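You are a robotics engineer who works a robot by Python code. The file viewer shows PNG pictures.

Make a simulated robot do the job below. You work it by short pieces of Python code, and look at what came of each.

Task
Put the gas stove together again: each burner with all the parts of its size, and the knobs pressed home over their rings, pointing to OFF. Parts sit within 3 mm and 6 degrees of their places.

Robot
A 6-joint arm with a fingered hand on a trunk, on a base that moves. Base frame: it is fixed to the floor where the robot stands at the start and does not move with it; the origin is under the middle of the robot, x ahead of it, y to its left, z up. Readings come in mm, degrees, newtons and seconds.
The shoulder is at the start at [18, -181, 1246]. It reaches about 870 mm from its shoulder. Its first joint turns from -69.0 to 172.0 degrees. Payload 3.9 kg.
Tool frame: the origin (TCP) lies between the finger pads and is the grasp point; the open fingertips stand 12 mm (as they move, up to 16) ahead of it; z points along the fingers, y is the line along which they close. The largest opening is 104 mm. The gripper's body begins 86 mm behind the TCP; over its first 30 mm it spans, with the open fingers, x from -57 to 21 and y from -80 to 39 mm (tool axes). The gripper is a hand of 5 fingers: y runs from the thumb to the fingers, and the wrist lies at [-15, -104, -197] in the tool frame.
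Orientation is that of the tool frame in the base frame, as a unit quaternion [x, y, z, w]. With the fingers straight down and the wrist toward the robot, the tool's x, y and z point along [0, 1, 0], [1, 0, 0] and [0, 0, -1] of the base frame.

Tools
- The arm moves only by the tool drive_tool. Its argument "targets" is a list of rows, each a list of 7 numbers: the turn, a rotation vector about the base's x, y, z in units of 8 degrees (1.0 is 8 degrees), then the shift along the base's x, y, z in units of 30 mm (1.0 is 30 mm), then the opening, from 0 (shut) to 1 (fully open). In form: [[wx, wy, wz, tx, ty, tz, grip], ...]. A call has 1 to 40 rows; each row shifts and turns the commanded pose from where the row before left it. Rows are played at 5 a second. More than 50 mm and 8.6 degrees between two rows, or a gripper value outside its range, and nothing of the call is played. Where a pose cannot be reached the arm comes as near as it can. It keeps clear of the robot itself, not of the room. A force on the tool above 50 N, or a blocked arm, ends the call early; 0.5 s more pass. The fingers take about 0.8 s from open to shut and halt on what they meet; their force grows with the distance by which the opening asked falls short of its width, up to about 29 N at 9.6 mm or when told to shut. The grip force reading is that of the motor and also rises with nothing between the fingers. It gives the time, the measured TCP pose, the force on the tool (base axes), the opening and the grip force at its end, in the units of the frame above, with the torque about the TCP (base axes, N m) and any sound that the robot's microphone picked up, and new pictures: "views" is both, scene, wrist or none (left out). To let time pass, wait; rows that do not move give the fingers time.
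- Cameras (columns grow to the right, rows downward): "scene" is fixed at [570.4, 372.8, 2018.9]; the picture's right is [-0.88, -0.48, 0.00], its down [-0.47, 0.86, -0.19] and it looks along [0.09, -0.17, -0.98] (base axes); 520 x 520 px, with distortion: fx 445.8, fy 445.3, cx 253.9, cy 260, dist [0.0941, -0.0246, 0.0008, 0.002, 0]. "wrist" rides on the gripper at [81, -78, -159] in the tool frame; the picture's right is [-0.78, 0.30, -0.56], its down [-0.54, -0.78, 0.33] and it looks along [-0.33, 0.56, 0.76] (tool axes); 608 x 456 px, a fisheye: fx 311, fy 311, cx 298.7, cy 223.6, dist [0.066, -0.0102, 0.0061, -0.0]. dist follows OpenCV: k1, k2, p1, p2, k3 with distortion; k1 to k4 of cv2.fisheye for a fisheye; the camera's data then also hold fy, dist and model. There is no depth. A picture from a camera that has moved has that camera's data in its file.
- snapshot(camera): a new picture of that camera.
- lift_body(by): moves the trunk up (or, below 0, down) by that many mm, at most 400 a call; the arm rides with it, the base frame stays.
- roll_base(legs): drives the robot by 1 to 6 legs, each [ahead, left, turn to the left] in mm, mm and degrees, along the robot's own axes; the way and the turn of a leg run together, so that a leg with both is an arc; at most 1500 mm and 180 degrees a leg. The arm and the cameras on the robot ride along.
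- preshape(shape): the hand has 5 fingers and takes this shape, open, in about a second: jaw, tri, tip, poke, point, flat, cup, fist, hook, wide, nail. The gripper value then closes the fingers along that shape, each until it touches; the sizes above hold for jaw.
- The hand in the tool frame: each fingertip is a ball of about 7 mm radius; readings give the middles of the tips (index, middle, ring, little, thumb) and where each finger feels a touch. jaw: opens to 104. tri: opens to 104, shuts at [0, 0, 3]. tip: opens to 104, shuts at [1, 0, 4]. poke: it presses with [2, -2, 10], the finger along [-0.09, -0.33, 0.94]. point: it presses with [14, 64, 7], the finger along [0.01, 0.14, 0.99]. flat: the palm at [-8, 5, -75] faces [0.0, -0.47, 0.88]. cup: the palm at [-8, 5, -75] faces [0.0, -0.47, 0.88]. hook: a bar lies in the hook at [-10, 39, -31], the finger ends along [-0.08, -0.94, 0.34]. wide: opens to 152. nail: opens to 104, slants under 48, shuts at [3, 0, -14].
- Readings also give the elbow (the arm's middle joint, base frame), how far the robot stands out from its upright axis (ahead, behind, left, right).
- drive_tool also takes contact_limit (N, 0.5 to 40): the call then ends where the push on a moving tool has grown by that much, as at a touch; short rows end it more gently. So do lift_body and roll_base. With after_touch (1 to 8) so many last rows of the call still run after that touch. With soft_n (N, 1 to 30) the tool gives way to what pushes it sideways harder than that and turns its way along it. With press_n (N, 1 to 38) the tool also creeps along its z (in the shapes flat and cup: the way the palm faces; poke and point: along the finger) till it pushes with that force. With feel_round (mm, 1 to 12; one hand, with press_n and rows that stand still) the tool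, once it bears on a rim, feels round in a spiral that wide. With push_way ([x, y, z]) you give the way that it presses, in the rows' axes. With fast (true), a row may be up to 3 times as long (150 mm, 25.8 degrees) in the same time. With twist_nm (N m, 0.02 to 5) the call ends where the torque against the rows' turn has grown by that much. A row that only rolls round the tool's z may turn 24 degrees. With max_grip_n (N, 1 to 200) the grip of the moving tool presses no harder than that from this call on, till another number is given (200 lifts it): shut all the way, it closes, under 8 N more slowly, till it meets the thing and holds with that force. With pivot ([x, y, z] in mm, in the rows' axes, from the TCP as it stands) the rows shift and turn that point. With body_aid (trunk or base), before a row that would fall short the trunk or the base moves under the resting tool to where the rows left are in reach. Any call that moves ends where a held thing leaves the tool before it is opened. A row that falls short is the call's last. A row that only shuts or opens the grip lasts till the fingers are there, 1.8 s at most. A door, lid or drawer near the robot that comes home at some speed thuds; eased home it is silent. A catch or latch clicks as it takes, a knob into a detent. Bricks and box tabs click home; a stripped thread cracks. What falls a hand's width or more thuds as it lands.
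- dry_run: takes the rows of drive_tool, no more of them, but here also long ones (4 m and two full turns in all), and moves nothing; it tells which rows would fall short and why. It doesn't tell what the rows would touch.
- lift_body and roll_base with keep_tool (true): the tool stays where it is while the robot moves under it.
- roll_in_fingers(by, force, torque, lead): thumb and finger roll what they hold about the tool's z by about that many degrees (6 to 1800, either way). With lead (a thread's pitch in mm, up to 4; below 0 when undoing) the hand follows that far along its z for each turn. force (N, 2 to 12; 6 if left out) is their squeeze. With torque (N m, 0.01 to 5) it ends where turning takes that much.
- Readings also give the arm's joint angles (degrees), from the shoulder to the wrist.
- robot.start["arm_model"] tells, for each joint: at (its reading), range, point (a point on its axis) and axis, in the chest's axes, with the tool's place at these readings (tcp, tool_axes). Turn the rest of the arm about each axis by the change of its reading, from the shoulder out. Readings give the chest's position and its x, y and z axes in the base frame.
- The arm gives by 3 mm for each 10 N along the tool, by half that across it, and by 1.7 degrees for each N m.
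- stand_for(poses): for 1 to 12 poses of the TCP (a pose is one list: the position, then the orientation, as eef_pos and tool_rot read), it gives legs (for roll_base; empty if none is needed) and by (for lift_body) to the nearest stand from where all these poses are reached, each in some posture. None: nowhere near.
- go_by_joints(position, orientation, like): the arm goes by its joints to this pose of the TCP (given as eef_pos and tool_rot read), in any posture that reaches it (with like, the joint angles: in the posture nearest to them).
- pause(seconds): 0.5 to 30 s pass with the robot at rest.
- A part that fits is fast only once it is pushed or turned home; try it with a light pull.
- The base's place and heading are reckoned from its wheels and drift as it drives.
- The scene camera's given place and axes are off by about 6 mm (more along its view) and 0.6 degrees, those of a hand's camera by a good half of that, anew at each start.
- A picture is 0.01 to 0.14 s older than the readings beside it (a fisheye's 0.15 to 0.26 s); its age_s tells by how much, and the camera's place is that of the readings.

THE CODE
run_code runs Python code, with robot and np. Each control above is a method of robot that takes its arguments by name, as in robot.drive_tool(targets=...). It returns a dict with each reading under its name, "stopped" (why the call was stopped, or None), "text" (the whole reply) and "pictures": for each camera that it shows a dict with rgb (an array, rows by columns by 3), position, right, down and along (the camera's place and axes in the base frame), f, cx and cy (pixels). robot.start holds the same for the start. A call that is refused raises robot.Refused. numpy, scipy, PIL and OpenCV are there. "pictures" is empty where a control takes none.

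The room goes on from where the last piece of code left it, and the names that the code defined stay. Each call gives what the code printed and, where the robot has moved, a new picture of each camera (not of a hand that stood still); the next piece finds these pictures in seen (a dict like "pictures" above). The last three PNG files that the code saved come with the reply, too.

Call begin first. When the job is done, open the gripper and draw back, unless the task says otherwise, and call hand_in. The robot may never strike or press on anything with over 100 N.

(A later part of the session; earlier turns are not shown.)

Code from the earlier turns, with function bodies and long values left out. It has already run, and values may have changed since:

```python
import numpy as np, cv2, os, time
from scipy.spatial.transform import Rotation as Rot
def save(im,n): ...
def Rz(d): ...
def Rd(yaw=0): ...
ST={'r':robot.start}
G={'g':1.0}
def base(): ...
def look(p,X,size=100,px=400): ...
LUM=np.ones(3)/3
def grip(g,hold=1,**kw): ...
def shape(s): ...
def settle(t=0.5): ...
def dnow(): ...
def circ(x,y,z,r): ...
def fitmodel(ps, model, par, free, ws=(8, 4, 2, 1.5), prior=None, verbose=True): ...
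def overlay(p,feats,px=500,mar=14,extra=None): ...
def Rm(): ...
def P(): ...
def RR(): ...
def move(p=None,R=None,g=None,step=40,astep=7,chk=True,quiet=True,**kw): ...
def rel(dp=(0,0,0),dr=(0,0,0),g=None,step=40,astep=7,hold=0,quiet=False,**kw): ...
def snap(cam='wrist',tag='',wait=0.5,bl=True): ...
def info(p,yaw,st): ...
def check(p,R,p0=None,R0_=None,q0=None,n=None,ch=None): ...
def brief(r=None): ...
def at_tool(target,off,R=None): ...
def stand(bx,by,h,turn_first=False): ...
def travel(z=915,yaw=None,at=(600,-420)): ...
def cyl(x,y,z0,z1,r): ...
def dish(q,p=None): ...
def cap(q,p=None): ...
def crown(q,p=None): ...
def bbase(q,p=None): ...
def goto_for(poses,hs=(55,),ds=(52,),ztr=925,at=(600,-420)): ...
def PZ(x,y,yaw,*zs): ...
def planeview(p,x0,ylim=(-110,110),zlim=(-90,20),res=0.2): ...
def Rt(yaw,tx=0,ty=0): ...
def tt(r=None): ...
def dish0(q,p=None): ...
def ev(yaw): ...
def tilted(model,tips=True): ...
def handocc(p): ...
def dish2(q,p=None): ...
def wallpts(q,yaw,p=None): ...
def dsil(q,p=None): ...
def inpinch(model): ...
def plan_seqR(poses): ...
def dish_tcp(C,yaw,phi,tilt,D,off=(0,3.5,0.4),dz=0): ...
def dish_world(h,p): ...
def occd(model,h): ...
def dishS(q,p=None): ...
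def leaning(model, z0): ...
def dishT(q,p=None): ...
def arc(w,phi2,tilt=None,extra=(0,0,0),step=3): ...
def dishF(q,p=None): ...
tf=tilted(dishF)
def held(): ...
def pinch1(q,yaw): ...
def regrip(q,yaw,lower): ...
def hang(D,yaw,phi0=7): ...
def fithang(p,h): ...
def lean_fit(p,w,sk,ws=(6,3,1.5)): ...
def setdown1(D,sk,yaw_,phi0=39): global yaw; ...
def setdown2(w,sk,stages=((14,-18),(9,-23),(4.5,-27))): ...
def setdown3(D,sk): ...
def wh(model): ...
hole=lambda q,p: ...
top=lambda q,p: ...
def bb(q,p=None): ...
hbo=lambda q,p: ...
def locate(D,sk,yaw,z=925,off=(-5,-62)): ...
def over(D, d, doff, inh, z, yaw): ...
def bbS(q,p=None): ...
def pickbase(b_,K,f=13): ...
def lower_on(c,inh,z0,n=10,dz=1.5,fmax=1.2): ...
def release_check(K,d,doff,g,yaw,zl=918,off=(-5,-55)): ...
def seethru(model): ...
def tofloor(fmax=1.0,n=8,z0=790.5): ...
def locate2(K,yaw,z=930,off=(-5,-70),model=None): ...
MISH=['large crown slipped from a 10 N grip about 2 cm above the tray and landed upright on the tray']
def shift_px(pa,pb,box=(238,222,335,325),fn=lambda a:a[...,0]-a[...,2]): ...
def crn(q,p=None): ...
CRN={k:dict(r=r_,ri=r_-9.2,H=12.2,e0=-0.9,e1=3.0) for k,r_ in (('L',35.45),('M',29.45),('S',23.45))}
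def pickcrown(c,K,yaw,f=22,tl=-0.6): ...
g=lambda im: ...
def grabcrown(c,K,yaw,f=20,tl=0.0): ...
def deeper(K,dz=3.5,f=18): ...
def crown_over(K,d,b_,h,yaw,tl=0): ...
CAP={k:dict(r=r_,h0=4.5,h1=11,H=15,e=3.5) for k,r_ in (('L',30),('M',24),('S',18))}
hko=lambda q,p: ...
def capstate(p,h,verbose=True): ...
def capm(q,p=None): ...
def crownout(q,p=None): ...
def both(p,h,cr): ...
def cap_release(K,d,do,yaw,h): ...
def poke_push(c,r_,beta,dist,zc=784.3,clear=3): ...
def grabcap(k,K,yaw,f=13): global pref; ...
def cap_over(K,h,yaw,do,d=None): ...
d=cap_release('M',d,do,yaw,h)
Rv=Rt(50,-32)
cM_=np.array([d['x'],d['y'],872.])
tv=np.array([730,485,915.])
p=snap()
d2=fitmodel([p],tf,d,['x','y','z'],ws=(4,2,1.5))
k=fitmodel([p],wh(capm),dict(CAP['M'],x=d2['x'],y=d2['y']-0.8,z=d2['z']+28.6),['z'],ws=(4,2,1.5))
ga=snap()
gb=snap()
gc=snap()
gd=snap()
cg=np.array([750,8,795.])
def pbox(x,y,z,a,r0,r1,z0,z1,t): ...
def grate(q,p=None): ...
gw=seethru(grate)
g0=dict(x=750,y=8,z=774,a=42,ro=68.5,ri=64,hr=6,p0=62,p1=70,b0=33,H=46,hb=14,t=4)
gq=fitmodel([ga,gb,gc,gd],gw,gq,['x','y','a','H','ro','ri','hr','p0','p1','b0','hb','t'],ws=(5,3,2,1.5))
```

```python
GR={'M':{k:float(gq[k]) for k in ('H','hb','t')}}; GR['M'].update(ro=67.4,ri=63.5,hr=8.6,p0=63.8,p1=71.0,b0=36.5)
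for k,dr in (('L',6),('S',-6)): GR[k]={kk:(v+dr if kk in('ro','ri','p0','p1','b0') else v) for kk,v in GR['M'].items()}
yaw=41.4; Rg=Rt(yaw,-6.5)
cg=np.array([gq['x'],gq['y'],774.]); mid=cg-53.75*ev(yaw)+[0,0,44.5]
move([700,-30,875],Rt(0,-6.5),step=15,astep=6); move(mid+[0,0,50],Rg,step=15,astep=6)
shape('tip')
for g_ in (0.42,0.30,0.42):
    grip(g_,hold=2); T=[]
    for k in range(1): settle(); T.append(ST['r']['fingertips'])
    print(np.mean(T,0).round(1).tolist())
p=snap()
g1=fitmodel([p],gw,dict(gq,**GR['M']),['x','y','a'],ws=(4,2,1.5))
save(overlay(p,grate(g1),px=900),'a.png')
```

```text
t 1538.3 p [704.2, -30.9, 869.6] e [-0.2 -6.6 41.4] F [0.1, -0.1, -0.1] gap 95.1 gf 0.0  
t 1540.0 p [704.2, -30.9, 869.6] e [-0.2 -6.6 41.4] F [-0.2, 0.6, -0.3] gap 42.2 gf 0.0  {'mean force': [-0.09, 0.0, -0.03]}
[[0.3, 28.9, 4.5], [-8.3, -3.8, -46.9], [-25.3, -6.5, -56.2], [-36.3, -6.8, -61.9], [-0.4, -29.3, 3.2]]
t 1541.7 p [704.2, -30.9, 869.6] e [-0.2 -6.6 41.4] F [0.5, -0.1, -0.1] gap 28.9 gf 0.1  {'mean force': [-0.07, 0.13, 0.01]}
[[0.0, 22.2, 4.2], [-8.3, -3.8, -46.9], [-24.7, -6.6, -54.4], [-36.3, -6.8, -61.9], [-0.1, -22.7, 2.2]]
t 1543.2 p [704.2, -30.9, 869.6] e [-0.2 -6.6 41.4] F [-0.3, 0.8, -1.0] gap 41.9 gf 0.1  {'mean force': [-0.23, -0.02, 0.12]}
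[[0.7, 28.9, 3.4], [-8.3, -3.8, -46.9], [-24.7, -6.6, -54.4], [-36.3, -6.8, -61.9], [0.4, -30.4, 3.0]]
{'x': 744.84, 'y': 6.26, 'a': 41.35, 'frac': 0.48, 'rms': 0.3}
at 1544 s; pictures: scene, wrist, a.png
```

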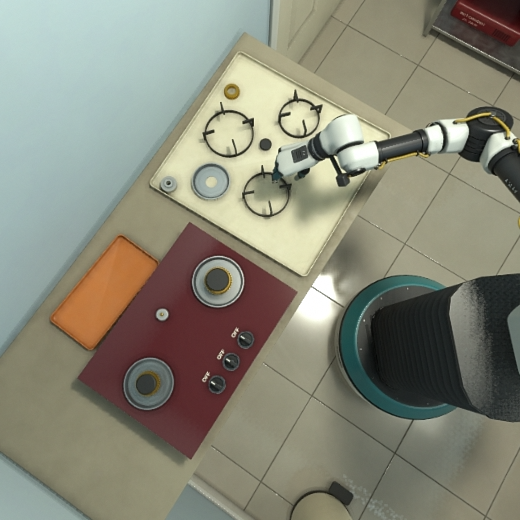

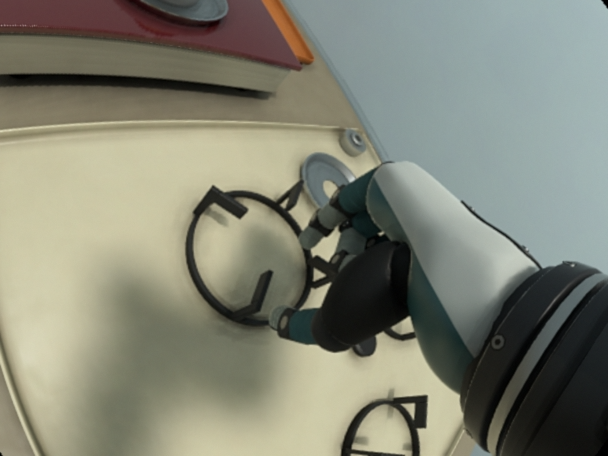

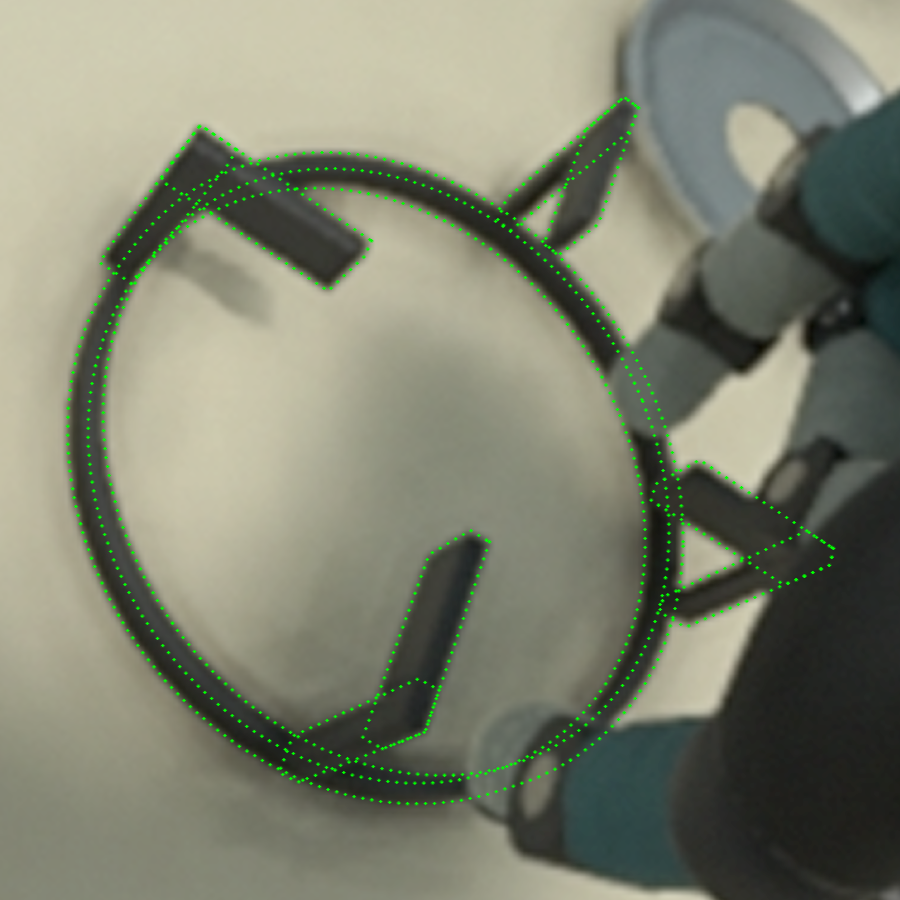

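```python
def gr_intool(q,yaw):
    c=np.array([q['x'],q['y'],q['z']]); a=q['a']+90*round((yaw-q['a'])/90)
    f=lambda X:((X-P())@RR()).round(1)
    return dict(inner=f(c-q['b0']*ev(a)+[0,0,q['H']]),outer=f(c-q['p1']*ev(a)+[0,0,q['H']]),ctr=f(c))
def grate_approach(q,yaw,tl=-8,hm=44.5):
    a=q['a']+90*round((yaw-q['a'])/90); R=Rt(a,tl); rm=(q['b0']+q['p1'])/2
    tgt=lambda q,dz:at_tool(np.array([q['x'],q['y'],q['z']])-rm*ev(a)+[0,0,hm+dz],[0.15,0,3.4],R)
    move(tgt(q,24),R,g=0.42,step=10,astep=4); p=snap()
    q=fitmodel([p],gw,q,['x','y','a'],ws=(4,2,1.5))
    r=move(tgt(q,0),step=4,contact_limit=4); assert not r['stopped']; p=snap(); tt()
    q=fitmodel([p],gw,q,['x','y','a','z'],ws=(3,2,1.5)); w=gr_intool(q,yaw); print(w)
    dx=(w['inner'][0]+w['outer'][0])/2-0.15
    if abs(dx)>0.5:
        rel(RR()@[dx,0,0],step=2,quiet=True); p=snap(); q=fitmodel([p],gw,q,['x','y','a','z'],ws=(3,2,1.5)); print(gr_intool(q,yaw))
    save(overlay(p,grate(q),px=900),'a.png'); return q
g1=grate_approach(g1,yaw)
grip(0.1,hold=3,max_grip_n=6); 
for k in range(2): settle(); print(ST['r']['finger_gap'],ST['r']['grasp_force'],np.array(ST['r']['fingertips'])[[0,4]].tolist(),ST['r'].get('touch'),ST['r']['mean force'])
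p=snap(); save(g(look(p,P()+RR()@[0,0,5],90,700)),'b.png')
```

```text
{'x': 746.53, 'y': 5.9, 'a': 41.39, 'frac': 0.43, 'rms': 0.3}
  z 821.2 Fz 0.82 gap 41.9 gf 0.0 I(28.9,3.4|-) M(-3.8,-46.9|-) R(-6.6,-54.4|-) L(-6.8,-61.9|-) T(-30.4,3.0|-) 
{'x': 745.88, 'y': 6.35, 'a': 41.47, 'z': 774.43, 'frac': 0.38, 'rms': 0.29}
{'inner': array([ 0.3, 18.6, -3.6]), 'outer': array([  0.3, -15.6,  -8.4]), 'ctr': array([ 0.3, 47.2, 54.4])}
t 1549.7 p [704.4, -29.6, 820.7] e [-0.  -8.1 41.4] F [0.4, -0.1, 0.5] gap 31.0 gf 5.7  {'mean force': [0.0, 0.09, 0.32], 'touch': [[0.3, 18.1, 2.9], None, None, None, [0.6, -17.1, 4.4]]}
31.0 5.3 [[0.2, 23.0, 4.2], [0.3, -23.6, 3.3]] [[-0.8, 18.2, 3.6], None, None, None, [0.1, -17.2, 3.8]] [-0.19, -0.43, 0.05]
31.0 6.2 [[0.2, 23.0, 4.2], [0.3, -23.6, 3.3]] [[-0.2, 18.4, 2.7], None, None, None, [-0.2, -17.2, 3.6]] [0.02, -0.26, -0.15]
at 1551 s; pictures: scene, wrist, a.png, b.png
```

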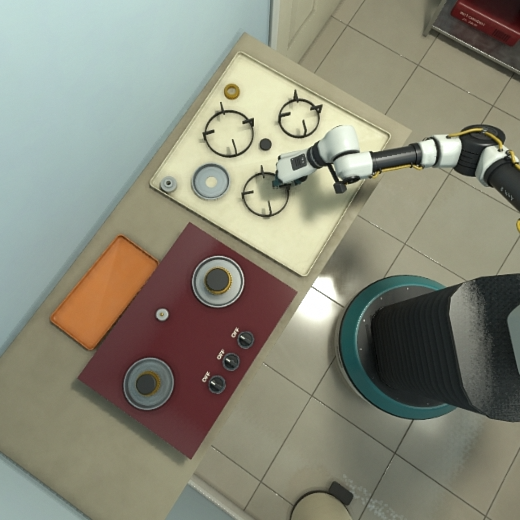

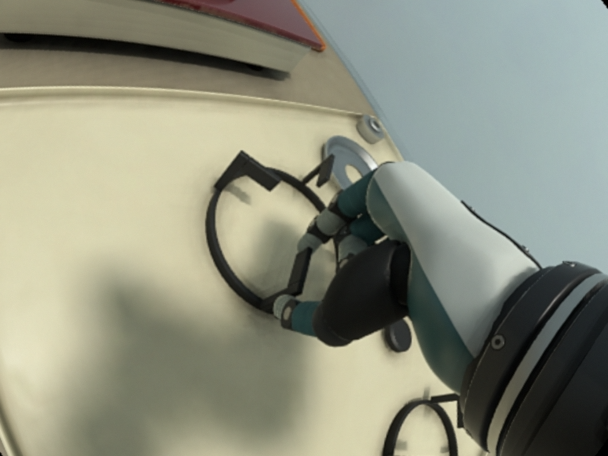

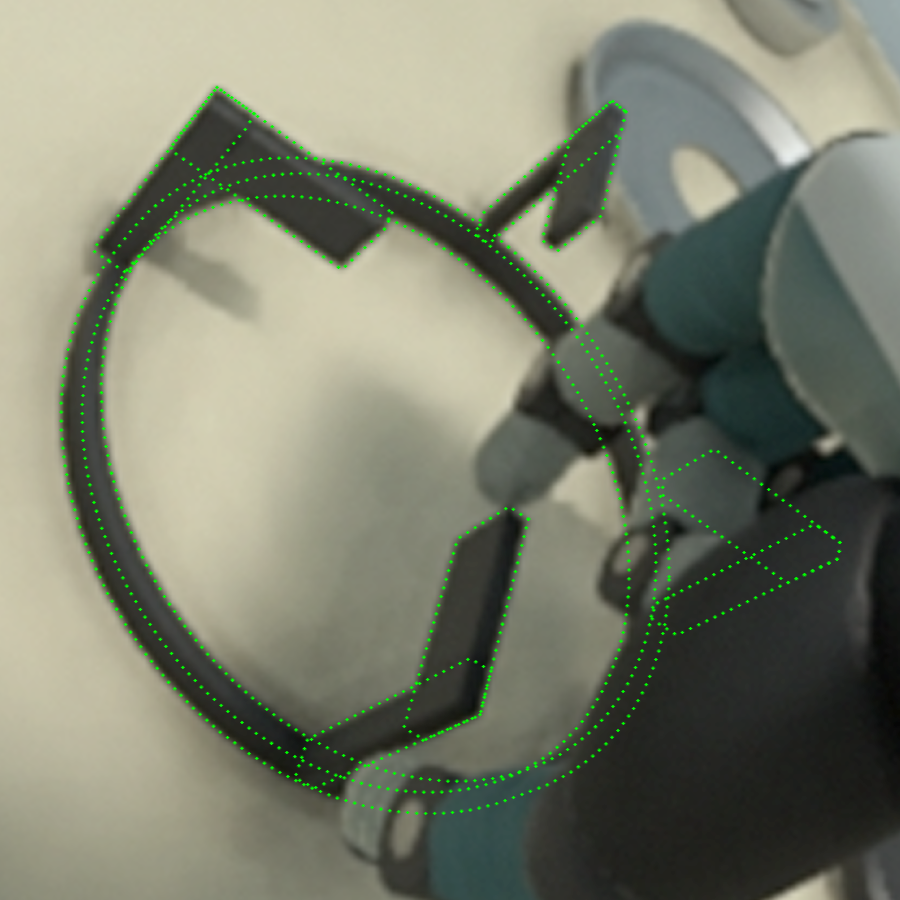

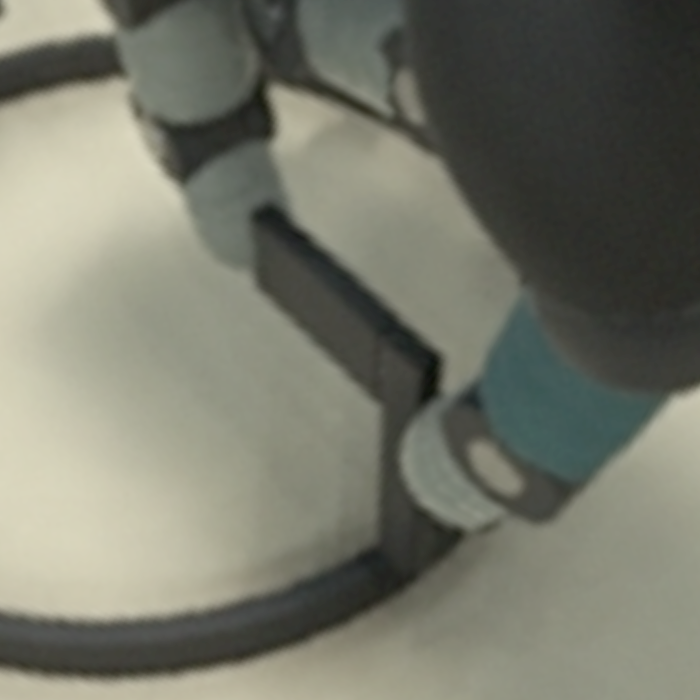

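```python
tg=seethru(tilted(grate,tips=False))
def gstate(p,q,free=('x','y','z','a','ax','ay'),ws=(4,2,1.5)):
    q=fitmodel([p],tg,q,list(free),ws=ws,verbose=False)
    Rq=Rot.from_rotvec([q['ax'],q['ay'],0],degrees=True).as_matrix(); c=np.array([q['x'],q['y'],q['z']]); a=q['a']+90*round((yaw-q['a'])/90)
    f=lambda X:((c+Rq@X-p['tcp'])@p['R']).round(1)
    print('  ',{k:round(float(q[k]),2) for k in('x','y','z','a','ax','ay','frac')},'inner',f(-q['b0']*ev(a)+[0,0,q['H']]),'outer',f(-q['p1']*ev(a)+[0,0,q['H']]),'ctr',f(np.zeros(3))); return q
def t2(): r=ST['r']; print('   gap',r['finger_gap'],'gf',r['grasp_force'],np.array(r['fingertips'])[[0,4]].tolist(),[r['touch'][i] for i in(0,4)] if r.get('touch') else None,r.get('mean force'),r['moment'])
grip(0.2,hold=3,max_grip_n=200); p=snap(); t2(); q=gstate(p,dict(g1,ax=0,ay=0))
ims=[]
for k in range(3):
    rel([0,0,3.5],step=1.2,quiet=True); p=snap(); t2(); q=gstate(p,dict(q,z=q['z']+2.5))
    if not held(): break
save(overlay(p,tilted(grate,tips=False)(q,p),px=900),'a.png')
```

```text
t 1552.6 p [704.4, -29.5, 820.6] e [ 0.  -7.8 41.3] F [-0.3, -0.4, -0.7] gap 27.0 gf 19.2  {'mean force': [-0.09, -0.18, 0.04], 'touch': [[-1.3, 17.7, 4.0], None, None, None, [-0.8, -17.2, 3.2]]}
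   gap 29.0 gf 24.8 [[3.5, 22.3, 4.7], [-2.0, -21.4, 2.7]] [[3.6, 18.3, 4.6], [-0.7, -17.6, 3.2]] [0.2, -0.3, -0.02] [-0.05, 0.04, 0.0]
   {'x': 743.3, 'y': 11.53, 'z': 774.44, 'a': 45.7, 'ax': -0.09, 'ay': -0.14, 'frac': 0.39} inner [ 2.9 20.5 -3.9] outer [  0.3 -13.6  -8.7] ctr [ 5.5 49.2 53.9]
   gap 27.4 gf 20.1 [[-0.4, 22.2, 4.5], [0.8, -22.2, 3.3]] [[-1.3, 17.7, 3.0], [1.0, -16.9, 3.3]] [0.3, -0.3, -1.5] [-0.06, 0.12, -0.02]
   {'x': 745.72, 'y': 8.69, 'z': 779.51, 'a': 43.61, 'ax': -2.85, 'ay': -0.7, 'frac': 0.16} inner [ 3.1 21.5 -5.7] outer [  1.8 -12.5 -11.3] ctr [ 2.1 48.9 52.8]
   gap 27.6 gf 19.5 [[2.5, 21.9, 4.2], [-1.4, -22.5, 3.3]] [[1.2, 17.6, 4.2], [-0.5, -16.3, 4.1]] [-0.09, -0.04, -1.8] [-0.08, 0.09, -0.05]
   {'x': 748.63, 'y': 6.25, 'z': 781.21, 'a': 41.08, 'ax': -1.81, 'ay': -1.43, 'frac': 0.36} inner [ 0.2 20.4 -3.4] outer [  0.4 -13.8  -8.2] ctr [-2.1 49.1 54.4]
   gap 26.3 gf 15.9 [[-0.3, 22.0, 3.3], [2.3, -22.3, 2.8]] [[0.5, 18.0, 3.6], [1.1, -16.9, 4.2]] [0.15, 0.01, -2.18] [-0.07, 0.1, 0.01]
   {'x': 751.75, 'y': 7.1, 'z': 782.47, 'a': 37.91, 'ax': 0.94, 'ay': -1.0, 'frac': 0.23} inner [-1.2 21.3  0.6] outer [  0.9 -13.   -3.3] ctr [-3.4 51.4 57.7]
at 1558 s; pictures: scene, wrist, a.png
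```

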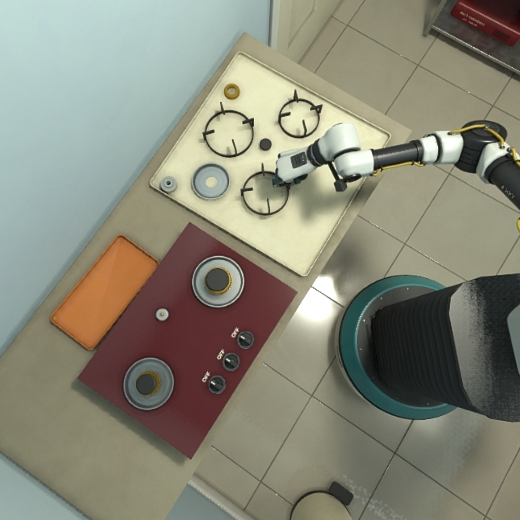

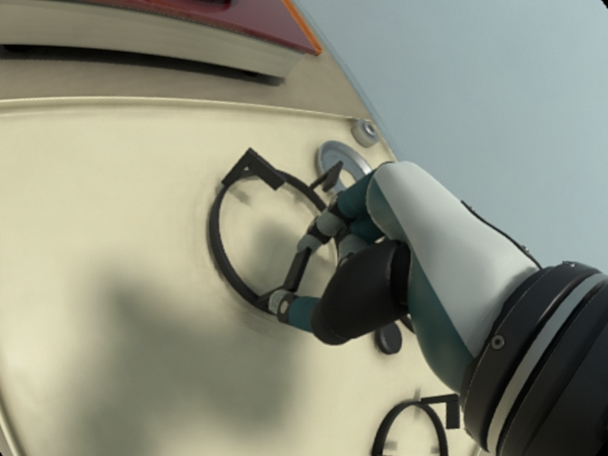

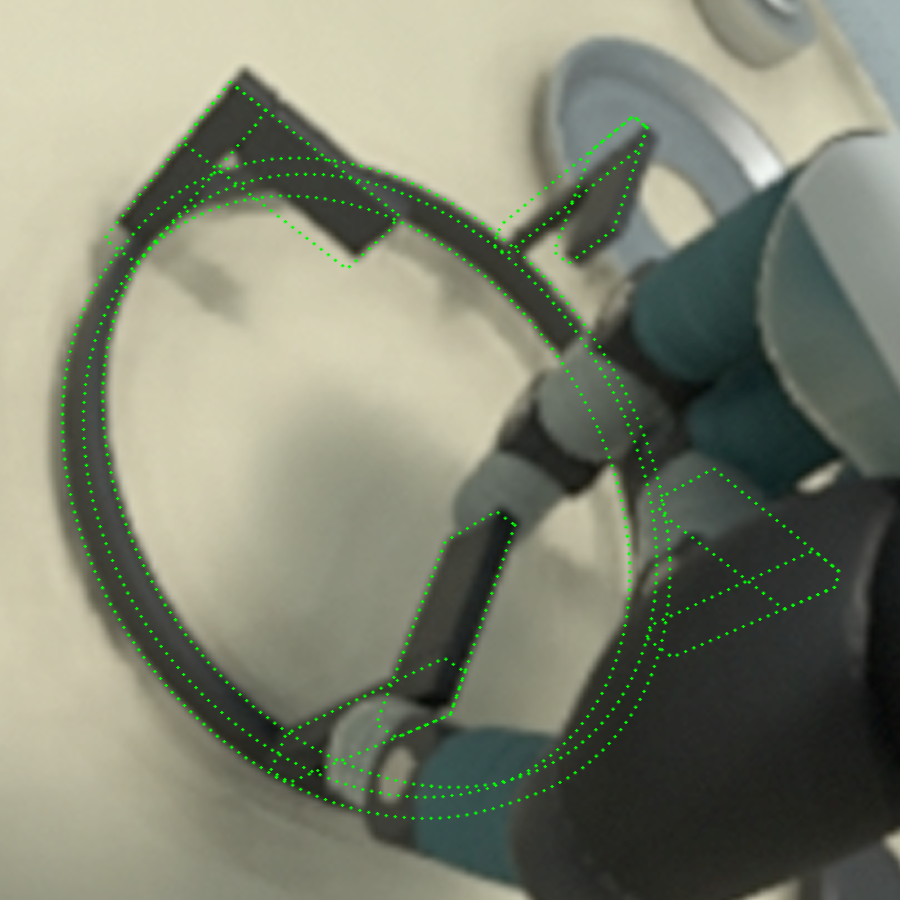

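```python
import inspect
names=[n for n,v in globals().items() if callable(v) and getattr(v,'__module__',None) in (None,'__main__',globals().get('__name__')) and not n.startswith('_')]
p=snap(wait=0.5); t2(); brief()
s=snap('scene',wait=0)
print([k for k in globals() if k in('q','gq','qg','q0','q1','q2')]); print(q)
save(np.hstack([cv2.resize(g(p['rgb']),None,fx=1.5,fy=1.5)[:684],cv2.resize(g(s['rgb']),(684,684))]),'a.png')
```

```text
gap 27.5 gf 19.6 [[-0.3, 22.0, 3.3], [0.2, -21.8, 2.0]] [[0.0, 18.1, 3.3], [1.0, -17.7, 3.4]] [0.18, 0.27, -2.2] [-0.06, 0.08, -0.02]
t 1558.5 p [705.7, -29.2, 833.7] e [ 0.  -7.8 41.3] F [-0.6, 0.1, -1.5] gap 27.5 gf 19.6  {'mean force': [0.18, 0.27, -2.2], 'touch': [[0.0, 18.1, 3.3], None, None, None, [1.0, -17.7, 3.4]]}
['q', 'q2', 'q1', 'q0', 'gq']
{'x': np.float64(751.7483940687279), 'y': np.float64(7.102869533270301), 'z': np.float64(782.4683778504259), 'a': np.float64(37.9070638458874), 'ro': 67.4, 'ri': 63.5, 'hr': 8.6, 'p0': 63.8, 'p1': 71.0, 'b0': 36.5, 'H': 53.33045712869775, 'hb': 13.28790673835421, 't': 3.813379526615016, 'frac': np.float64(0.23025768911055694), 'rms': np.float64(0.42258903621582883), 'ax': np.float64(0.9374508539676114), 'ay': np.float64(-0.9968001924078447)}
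at 1559 s; pictures: scene, wrist, a.png
```

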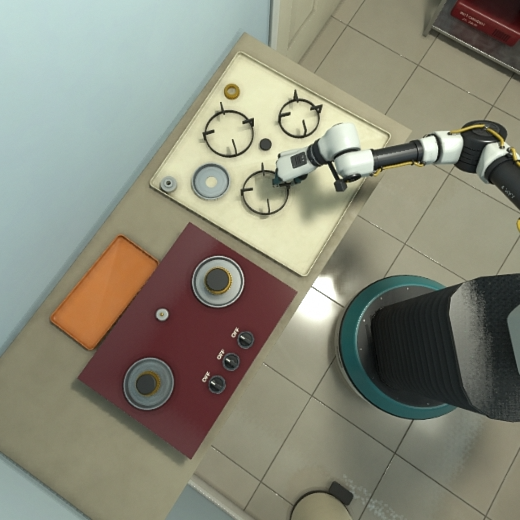

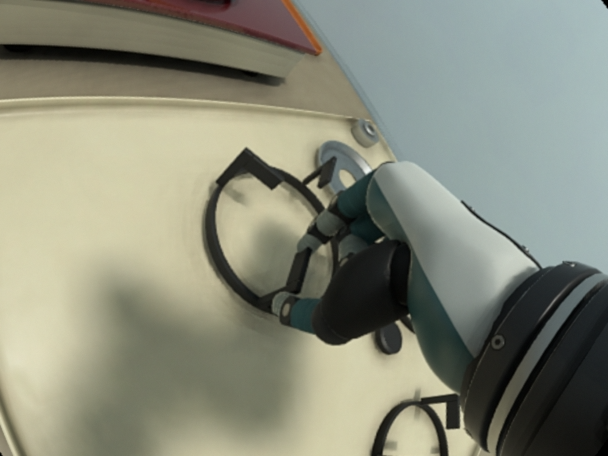

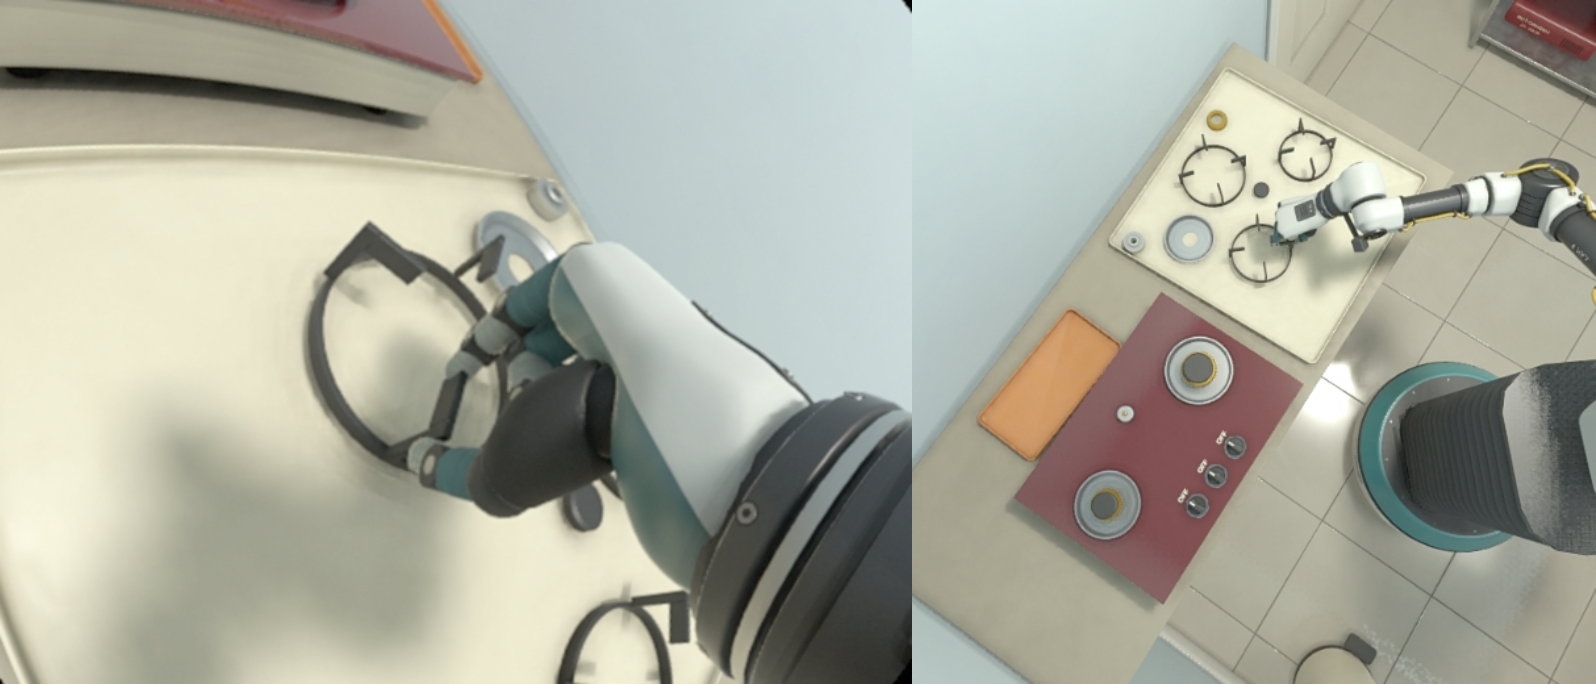

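```python
rel([0,0,-4],step=2,quiet=True); settle(); t2()
grip(G['g'],hold=3,max_grip_n=12)
for k in range(5):
    p=snap(wait=0.6); t2(); q=gstate(p,dict(q,z=P()[2]-52),ws=(5,3,1.5))
save(overlay(p,tg(q,p),px=800),'a.png')
```

```text
gap 27.2 gf 19.0 [[0.9, 22.1, 3.8], [0.2, -22.2, 3.2]] [[-0.1, 18.0, 2.4], [0.2, -17.0, 4.5]] [0.09, -0.13, -2.02] [-0.06, 0.08, -0.04]
t 1560.9 p [705.6, -29.7, 828.5] e [ 0.  -7.8 41.3] F [-0.1, -0.2, -2.4] gap 28.6 gf 12.2  {'mean force': [-0.09, -0.16, -1.94], 'touch': [[0.0, 18.6, 2.6], None, None, None, [0.5, -16.7, 3.7]]}
   gap 29.1 gf 11.9 [[0.8, 21.8, 4.3], [-0.9, -22.3, 3.5]] [[1.0, 18.2, 3.1], [-1.2, -18.0, 3.9]] [-0.08, -0.06, -2.03] [-0.07, 0.07, 0.01]
   {'x': 746.81, 'y': 7.52, 'z': 780.51, 'a': 43.65, 'ax': -2.36, 'ay': -1.03, 'frac': 0.38} inner [ 1.3 20.2 -2.8] outer [ -0.  -13.9  -8. ] ctr [ 0.5 48.3 55.4]
   gap 29.1 gf 12.1 [[0.8, 21.8, 4.3], [-0.4, -23.1, 2.9]] [[0.7, 18.5, 3.3], [-0.1, -18.2, 4.2]] [0.38, 0.04, -2.2] [-0.09, 0.08, -0.02]
   {'x': 745.61, 'y': 8.5, 'z': 780.36, 'a': 42.55, 'ax': -0.36, 'ay': 0.73, 'frac': 0.38} inner [ 1.1 20.  -2.8] outer [  0.4 -14.2  -8. ] ctr [ 2.1 48.1 55.4]
   gap 29.1 gf 11.4 [[0.8, 21.8, 4.3], [-0.4, -23.1, 2.9]] [[0.8, 17.5, 2.7], [-0.3, -18.2, 3.8]] [0.08, 0.09, -2.01] [-0.05, 0.06, -0.01]
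   {'x': 745.56, 'y': 8.47, 'z': 780.3, 'a': 42.47, 'ax': -0.31, 'ay': 0.79, 'frac': 0.38} inner [ 1.1 19.9 -2.8] outer [  0.5 -14.2  -8. ] ctr [ 2.1 48.  55.4]
   gap 29.1 gf 11.6 [[0.8, 21.8, 4.3], [-0.4, -23.1, 2.9]] [[1.1, 18.1, 2.4], [0.2, -17.7, 3.6]] [-0.01, -0.07, -1.94] [-0.06, 0.12, 0.02]
   {'x': 746.27, 'y': 7.74, 'z': 780.2, 'a': 42.32, 'ax': -1.05, 'ay': 0.07, 'frac': 0.37} inner [ 1.2 19.9 -2.7] outer [  0.6 -14.2  -7.9] ctr [ 1.1 48.1 55.4]
   gap 29.1 gf 12.1 [[0.8, 21.8, 4.3], [-0.4, -23.1, 2.9]] [[1.6, 18.1, 3.8], [-0.5, -18.3, 4.3]] [0.07, 0.17, -1.99] [-0.09, 0.08, 0.03]
   {'x': 745.49, 'y': 8.5, 'z': 780.23, 'a': 42.49, 'ax': -0.21, 'ay': 0.86, 'frac': 0.38} inner [ 1.1 19.9 -2.8] outer [  0.4 -14.2  -8. ] ctr [ 2.2 48.  55.3]
at 1564 s; pictures: scene, wrist, a.png
```

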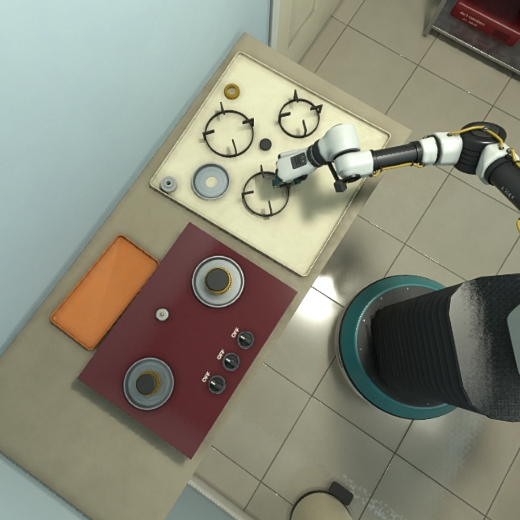

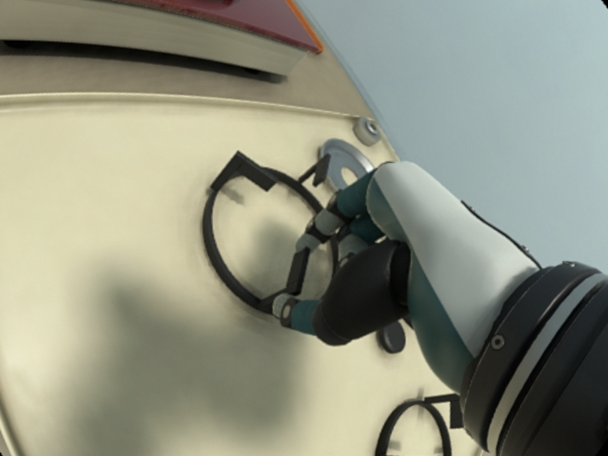

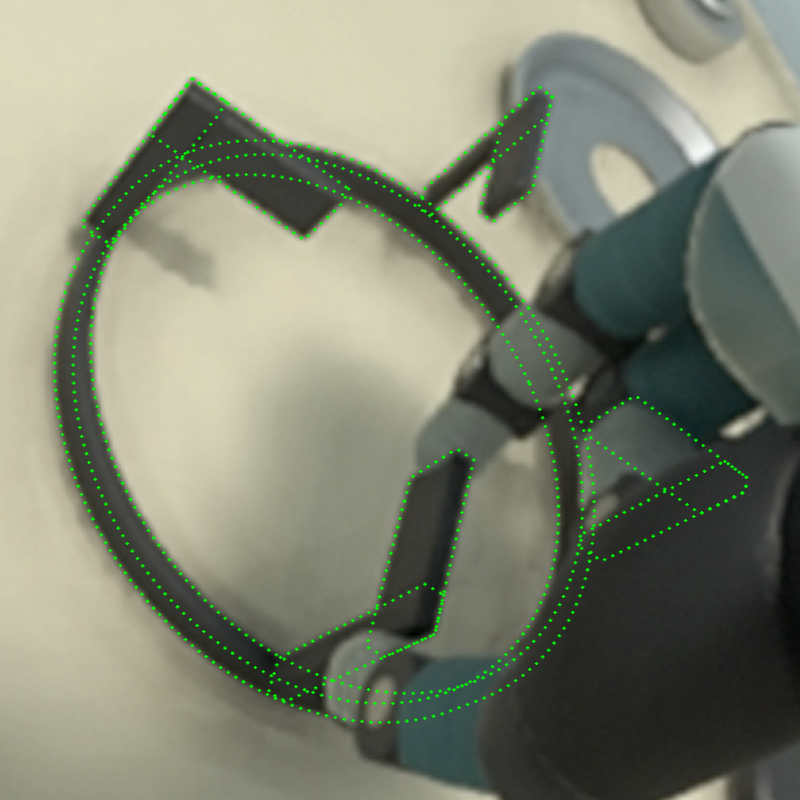

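```python
rel([0,0,6],step=3,quiet=True); p=snap(wait=1); t2(); q=gstate(p,dict(q,z=q['z']+6),ws=(5,3,1.5))
for k in range(3):
    rel([0,0,14],step=10,quiet=True); rel([0,0,-14],step=10,quiet=True)
    rel([-12,14,0],step=10,quiet=True); rel([12,-14,0],step=10,quiet=True)
    p=snap(wait=2); t2(); q=gstate(p,q,ws=(5,3,1.5)); assert held()
save(overlay(p,tg(q,p),px=800),'a.png')
```

```text
gap 29.1 gf 12.2 [[0.8, 21.8, 4.3], [-0.4, -23.1, 2.9]] [[0.4, 17.5, 3.8], [0.1, -17.8, 3.5]] [-0.08, -0.18, -1.99] [-0.07, 0.05, -0.02]
   {'x': 745.78, 'y': 8.44, 'z': 786.65, 'a': 42.42, 'ax': -0.57, 'ay': 0.5, 'frac': 0.38} inner [ 1.2 19.9 -2.9] outer [  0.6 -14.2  -8. ] ctr [ 1.8 48.  55.3]
   gap 29.1 gf 11.9 [[0.8, 21.8, 4.3], [-0.4, -23.1, 2.9]] [[1.1, 18.0, 2.8], [-0.2, -17.9, 4.1]] [-0.02, 0.24, -1.93] [-0.07, 0.07, -0.01]
   {'x': 745.69, 'y': 8.12, 'z': 787.05, 'a': 42.38, 'ax': -0.52, 'ay': 0.67, 'frac': 0.38} inner [ 1.2 19.9 -2.9] outer [  0.6 -14.2  -8.1] ctr [ 1.9 47.9 55.3]
   gap 28.7 gf 12.0 [[0.1, 21.9, 3.6], [-0.7, -22.7, 3.3]] [[0.5, 18.3, 2.6], [-0.8, -16.3, 4.2]] [0.03, 0.02, -2.07] [-0.1, 0.09, -0.01]
   {'x': 746.78, 'y': 6.33, 'z': 787.2, 'a': 41.97, 'ax': -1.37, 'ay': -0.08, 'frac': 0.37} inner [ 0.2 19.9 -2.8] outer [ -0.1 -14.2  -8.1] ctr [-0.4 47.8 55.4]
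   gap 28.7 gf 12.7 [[0.1, 21.9, 3.6], [-0.7, -22.7, 3.3]] [[-0.1, 17.8, 2.9], [-0.8, -18.0, 4.4]] [-0.03, -0.1, -2.18] [-0.1, 0.08, 0.03]
   {'x': 746.81, 'y': 6.75, 'z': 787.17, 'a': 42.07, 'ax': -1.34, 'ay': -0.03, 'frac': 0.37} inner [ 0.2 19.9 -2.8] outer [ -0.2 -14.2  -8.1] ctr [-0.3 47.7 55.5]
at 1582 s; pictures: scene, wrist, a.png
```

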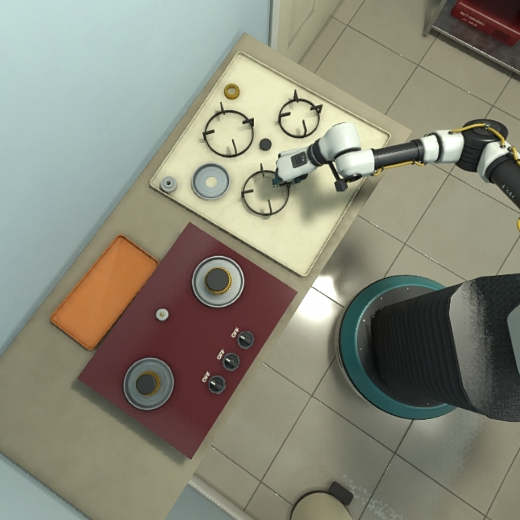

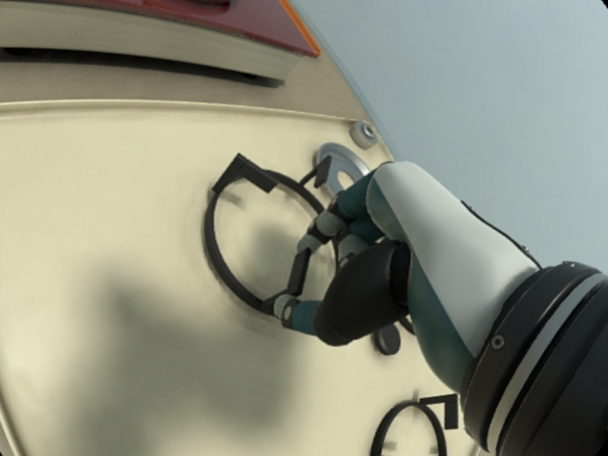

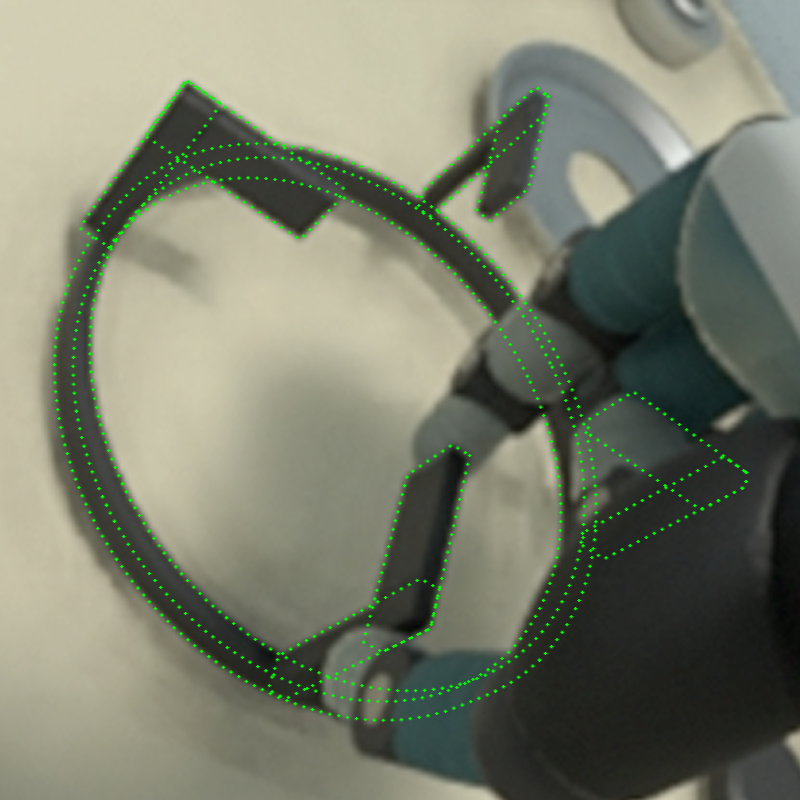

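```python
def ginhand(p,q):
    Rq=Rot.from_rotvec([q['ax'],q['ay'],0],degrees=True).as_matrix()@Rz(q['a']); c=np.array([q['x'],q['y'],q['z']])
    return dict(M=p['R'].T@Rq,c=(c-p['tcp'])@p['R'])
def gpred(h,q):
    M=RR()@h['M']; c=P()+RR()@h['c']; n=M[:,2]; rv=np.cross([0,0,1],n); rv=np.degrees(rv)
    Mz=Rot.from_rotvec(-rv,degrees=True).as_matrix()@M
    return dict(q,x=c[0],y=c[1],z=c[2],ax=rv[0],ay=rv[1],a=np.degrees(np.arctan2(Mz[1,0],Mz[0,0])))
HG=ginhand(p,q)
def gchk(wait=0.6,ws=(5,3,1.5)):
    global q,HG,p
    p=snap(wait=wait); t2(); assert held()
    q=gstate(p,gpred(HG,q),ws=ws)
    return q
move([P()[0],P()[1],900],step=9); gchk()
move([P()[0],P()[1],962],step=9); gchk()
print(info([736.5-42,612-36,962],Rt(41,-8),(0,200,65,52)),info([736.5-42,612-36,897],Rt(41,-8),(0,200,65,52)))
save(overlay(p,tg(q,p),px=800),'a.png')
```

```text
gap 28.7 gf 12.5 [[0.1, 21.9, 3.6], [-0.7, -22.7, 3.3]] [[0.1, 17.7, 2.9], [-0.4, -17.8, 3.5]] [-0.04, 0.27, -1.93] [-0.06, 0.1, 0.02]
   {'x': 746.52, 'y': 6.74, 'z': 850.99, 'a': 42.14, 'ax': -1.35, 'ay': -0.08, 'frac': 0.38} inner [ 0.1 20.  -2.7] outer [ -0.3 -14.1  -8. ] ctr [-0.3 47.9 55.7]
Traceback (most recent call last):
  File "code214", line 16, in <module>
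    move([P()[0],P()[1],962],step=9); gchk()
    ~~~~^^^^^^^^^^^^^^^^^^^^^^^^^^^^
  File "code33", line 26, in move
    if not ok: raise RuntimeError('path not ok %s %s'%(info,q))
               ^^^^^^^^^^^^^^^^^^^^^^^^^^^^^^^^^^^^^^^^^^^^^^^^
RuntimeError: path not ok (2, 2, np.float64(9.176555388805077)) [  5.78  75.14   0.   106.64  68.92 -52.02  11.36]
at 1585 s; pictures: scene, wrist
```

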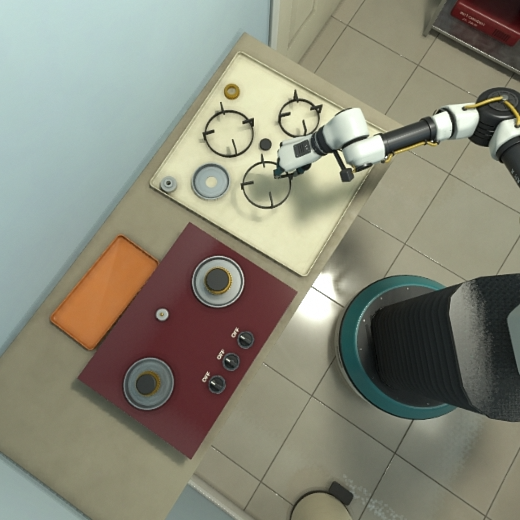

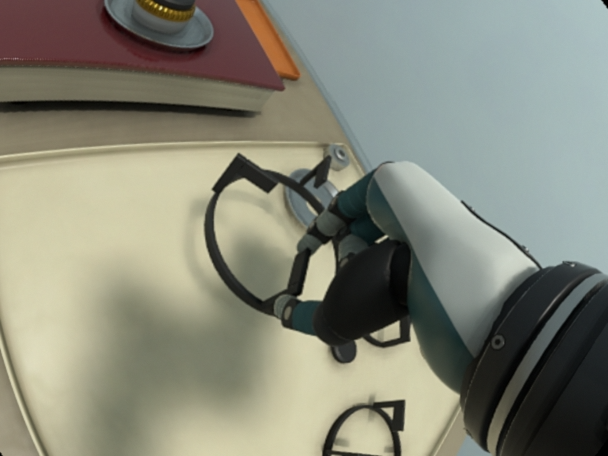

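```python
print(ST['r']['joint angles'],ST['r']['trunk travel left (down, up)'],dnow())
for yw in (41,31,21):
  for xy in ((704,-29),(740,20),(720,60),(700,100),(760,100),(700,200)):
    print(yw,xy,check(np.array([*xy,962.]),Rt(yw,-8))[:2], check(np.array([*xy,962.]),Rt(yw,-8))[2].round(0))
for st in ((0,200,65,52),(20,220,65,52),(0,230,70,52),(0,200,65,20)):
    print(st,info([736.5-42,612-36,962],Rt(41,-8),st),info([736.5-42,612-36,897],Rt(41,-8),st))
```

```text
[-1.1, 71.3, 0.0, 104.7, 62.2, -45.3, 11.6] [-299.0, 158.0] 51.700000000000045
41 (704, -29) (False, (2, 2, np.float64(9.818837642764606))) [-13.  96.   0. 107.  75. -29.  23.]
41 (740, 20) (np.True_, (42, 53, 139)) [ 28.  51.   0.  97.  53. -73.   1.]
41 (720, 60) (np.True_, (36, 56, 114)) [ 29.  44.   0. 102.  45. -79.   4.]
41 (700, 100) (np.True_, (31, 55, 91)) [ 31.  35.   0. 105.  37. -84.   4.]
41 (760, 100) (np.True_, (34, 65, 110)) [ 42.  32.   0.  88.  36. -81.  -5.]
41 (700, 200) (np.True_, (27, 61, 80)) [ 42.  14.   0.  95.  17. -88.  -3.]
31 (704, -29) (False, (2, 3, np.float64(6.6202502313652705))) [ -8.  84.   0. 109.  59. -39.  32.]
31 (740, 20) (np.True_, (39, 49, 125)) [ 27.  48.   0. 100.  42. -76.  12.]
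31 (720, 60) (np.True_, (33, 52, 100)) [ 29.  39.   0. 104.  34. -82.  13.]
31 (700, 100) (np.True_, (28, 52, 80)) [ 31.  30.   0. 106.  25. -87.  11.]
31 (760, 100) (np.True_, (33, 61, 100)) [ 41.  29.   0.  90.  25. -82.   4.]
31 (700, 200) (np.True_, (27, 58, 86)) [ 42.  10.   0.  95.   6. -88.   4.]
21 (704, -29) (np.False_, (31, 9, 221)) [  0.  75.   0. 113.  45. -57.  45.]
21 (740, 20) (np.True_, (35, 47, 109)) [ 28.  43.   0. 101.  30. -80.  20.]
21 (720, 60) (np.True_, (29, 50, 86)) [ 30.  34.   0. 104.  22. -86.  19.]
21 (700, 100) (np.True_, (25, 50, 87)) [ 32.  25.   0. 106.  14. -90.  17.]
21 (760, 100) (np.True_, (32, 58, 92)) [ 41.  25.   0.  90.  14. -83.  12.]
21 (700, 200) (np.True_, (27, 56, 90)) [ 42.   6.   0.  94.  -5. -88.  11.]
(0, 200, 65, 52) ((36, 110), [406, 289, 997]) ((45, 111), [393, 276, 974])
(20, 220, 65, 52) ((33, 112), [425, 283, 980]) ((42, 118), [410, 268, 958])
(0, 230, 70, 52) ((36, 88), [440, 257, 997]) ((45, 99), [424, 246, 974])
(0, 200, 65, 20) ((42, 109), [396, 283, 1022]) ((47, 106), [383, 274, 1003])
at 1585 s; pictures: none, as the robot has not moved
```

```python
move([720,60,966],step=9); gchk()
stand(0,200,65); gchk(wait=1.0)
print(P(),base())
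save(overlay(p,tg(q,p),px=800),'a.png')
```

```text
gap 28.7 gf 11.4 [[0.1, 21.9, 3.6], [-0.7, -22.7, 3.3]] [[-0.5, 17.8, 2.5], [-0.5, -17.9, 4.4]] [0.28, -0.05, -2.09] [-0.05, 0.07, -0.01]
   {'x': 761.88, 'y': 96.17, 'z': 917.12, 'a': 42.24, 'ax': -1.49, 'ay': -0.1, 'frac': 0.38} inner [ 0.1 19.9 -2.5] outer [ -0.4 -14.1  -7.9] ctr [-0.4 47.7 55.8]
base [ -0.8 205.3  64.3] t 1592.0 p [623.6, 522.0, 965.8] e [-0.1 -8.3 70. ] F [-1.0, -0.2, -0.1] gap 20.0 gf 0.2 STOP:stopped in leg 2: the held thing left the tool 
Traceback (most recent call last):
  File "code216", line 3, in <module>
    stand(0,200,65); gchk(wait=1.0)
    ~~~~~^^^^^^^^^^
  File "code66", line 11, in stand
    if r['stopped']: sync(); raise RuntimeError('base stopped')
                             ^^^^^^^^^^^^^^^^^^^^^^^^^^^^^^^^^^
RuntimeError: base stopped
at 1592 s; pictures: scene, wrist
```

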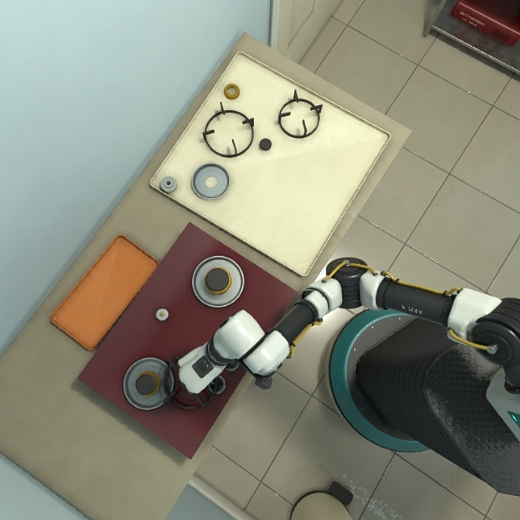

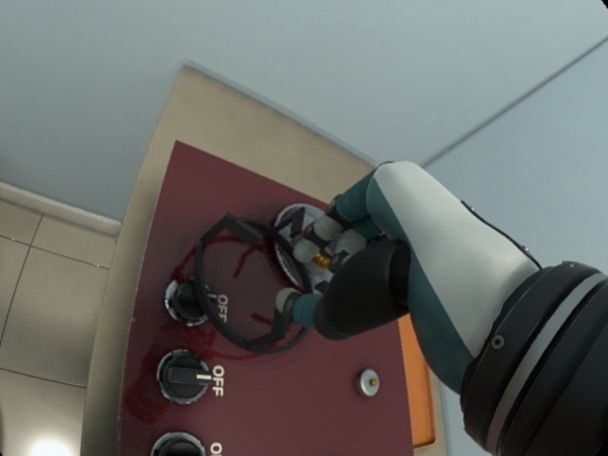

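```python
print(ST['r']['text'][:1500])
MISH.append('grate M slipped from pinch at end of base turn, fell ~6 cm onto the stove top between left knob and burner M')
p=snap(wait=1.0); s=snap('scene',wait=0); brief()
save(np.hstack([g(look(p,[660,570,865],260,800)),g(look(s,[660,570,865],300,800))]),'a.png')
```

```text
time_s: 1592.0
eef_pos: [623.6, 522.0, 965.8]
tool_rot: [0.173, 0.982, 0.071, 0.013]
wrist_force: [-1.0, -0.2, -0.1]
moment: [-0.04, -0.03, 0.0]
finger_gap: 20.0
grasp_force: 0.2
shape: tip
fingertips: [[0.2, 17.9, 4.3], [-7.8, -4.4, -48.8], [-25.2, -7.0, -54.8], [-36.8, -7.4, -61.6], [-0.6, -18.3, 2.7]]
joint angles: [29.7, 43.7, 0.0, 102.5, 45.3, -79.3, 3.9]
elbow: [437.1, 166.2, 992.5]
trunk travel left (down, up): [-299.0, 158.0]
robot x, y, heading: [-0.8, 205.3, 64.3]
stands out: [598.0, 311.0, 284.0, 490.0]
chest position: [0.6, 187.9, 1194.9]
chest axes: [[0.4313, 0.8996, -0.0681], [-0.9016, 0.4325, 0.0036], [0.0327, 0.0599, 0.9977]]
stopped in leg 2: the held thing left the tool; the commanded pose is now the measured one
t 1593.0 p [623.5, 522.1, 965.8] e [-0.1 -8.3 70. ] F [-0.8, 0.4, -0.1] gap 20.0 gf 0.1  {'mean force': [0.07, -0.04, -0.13]}
at 1593 s; pictures: scene, wrist, a.png
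```

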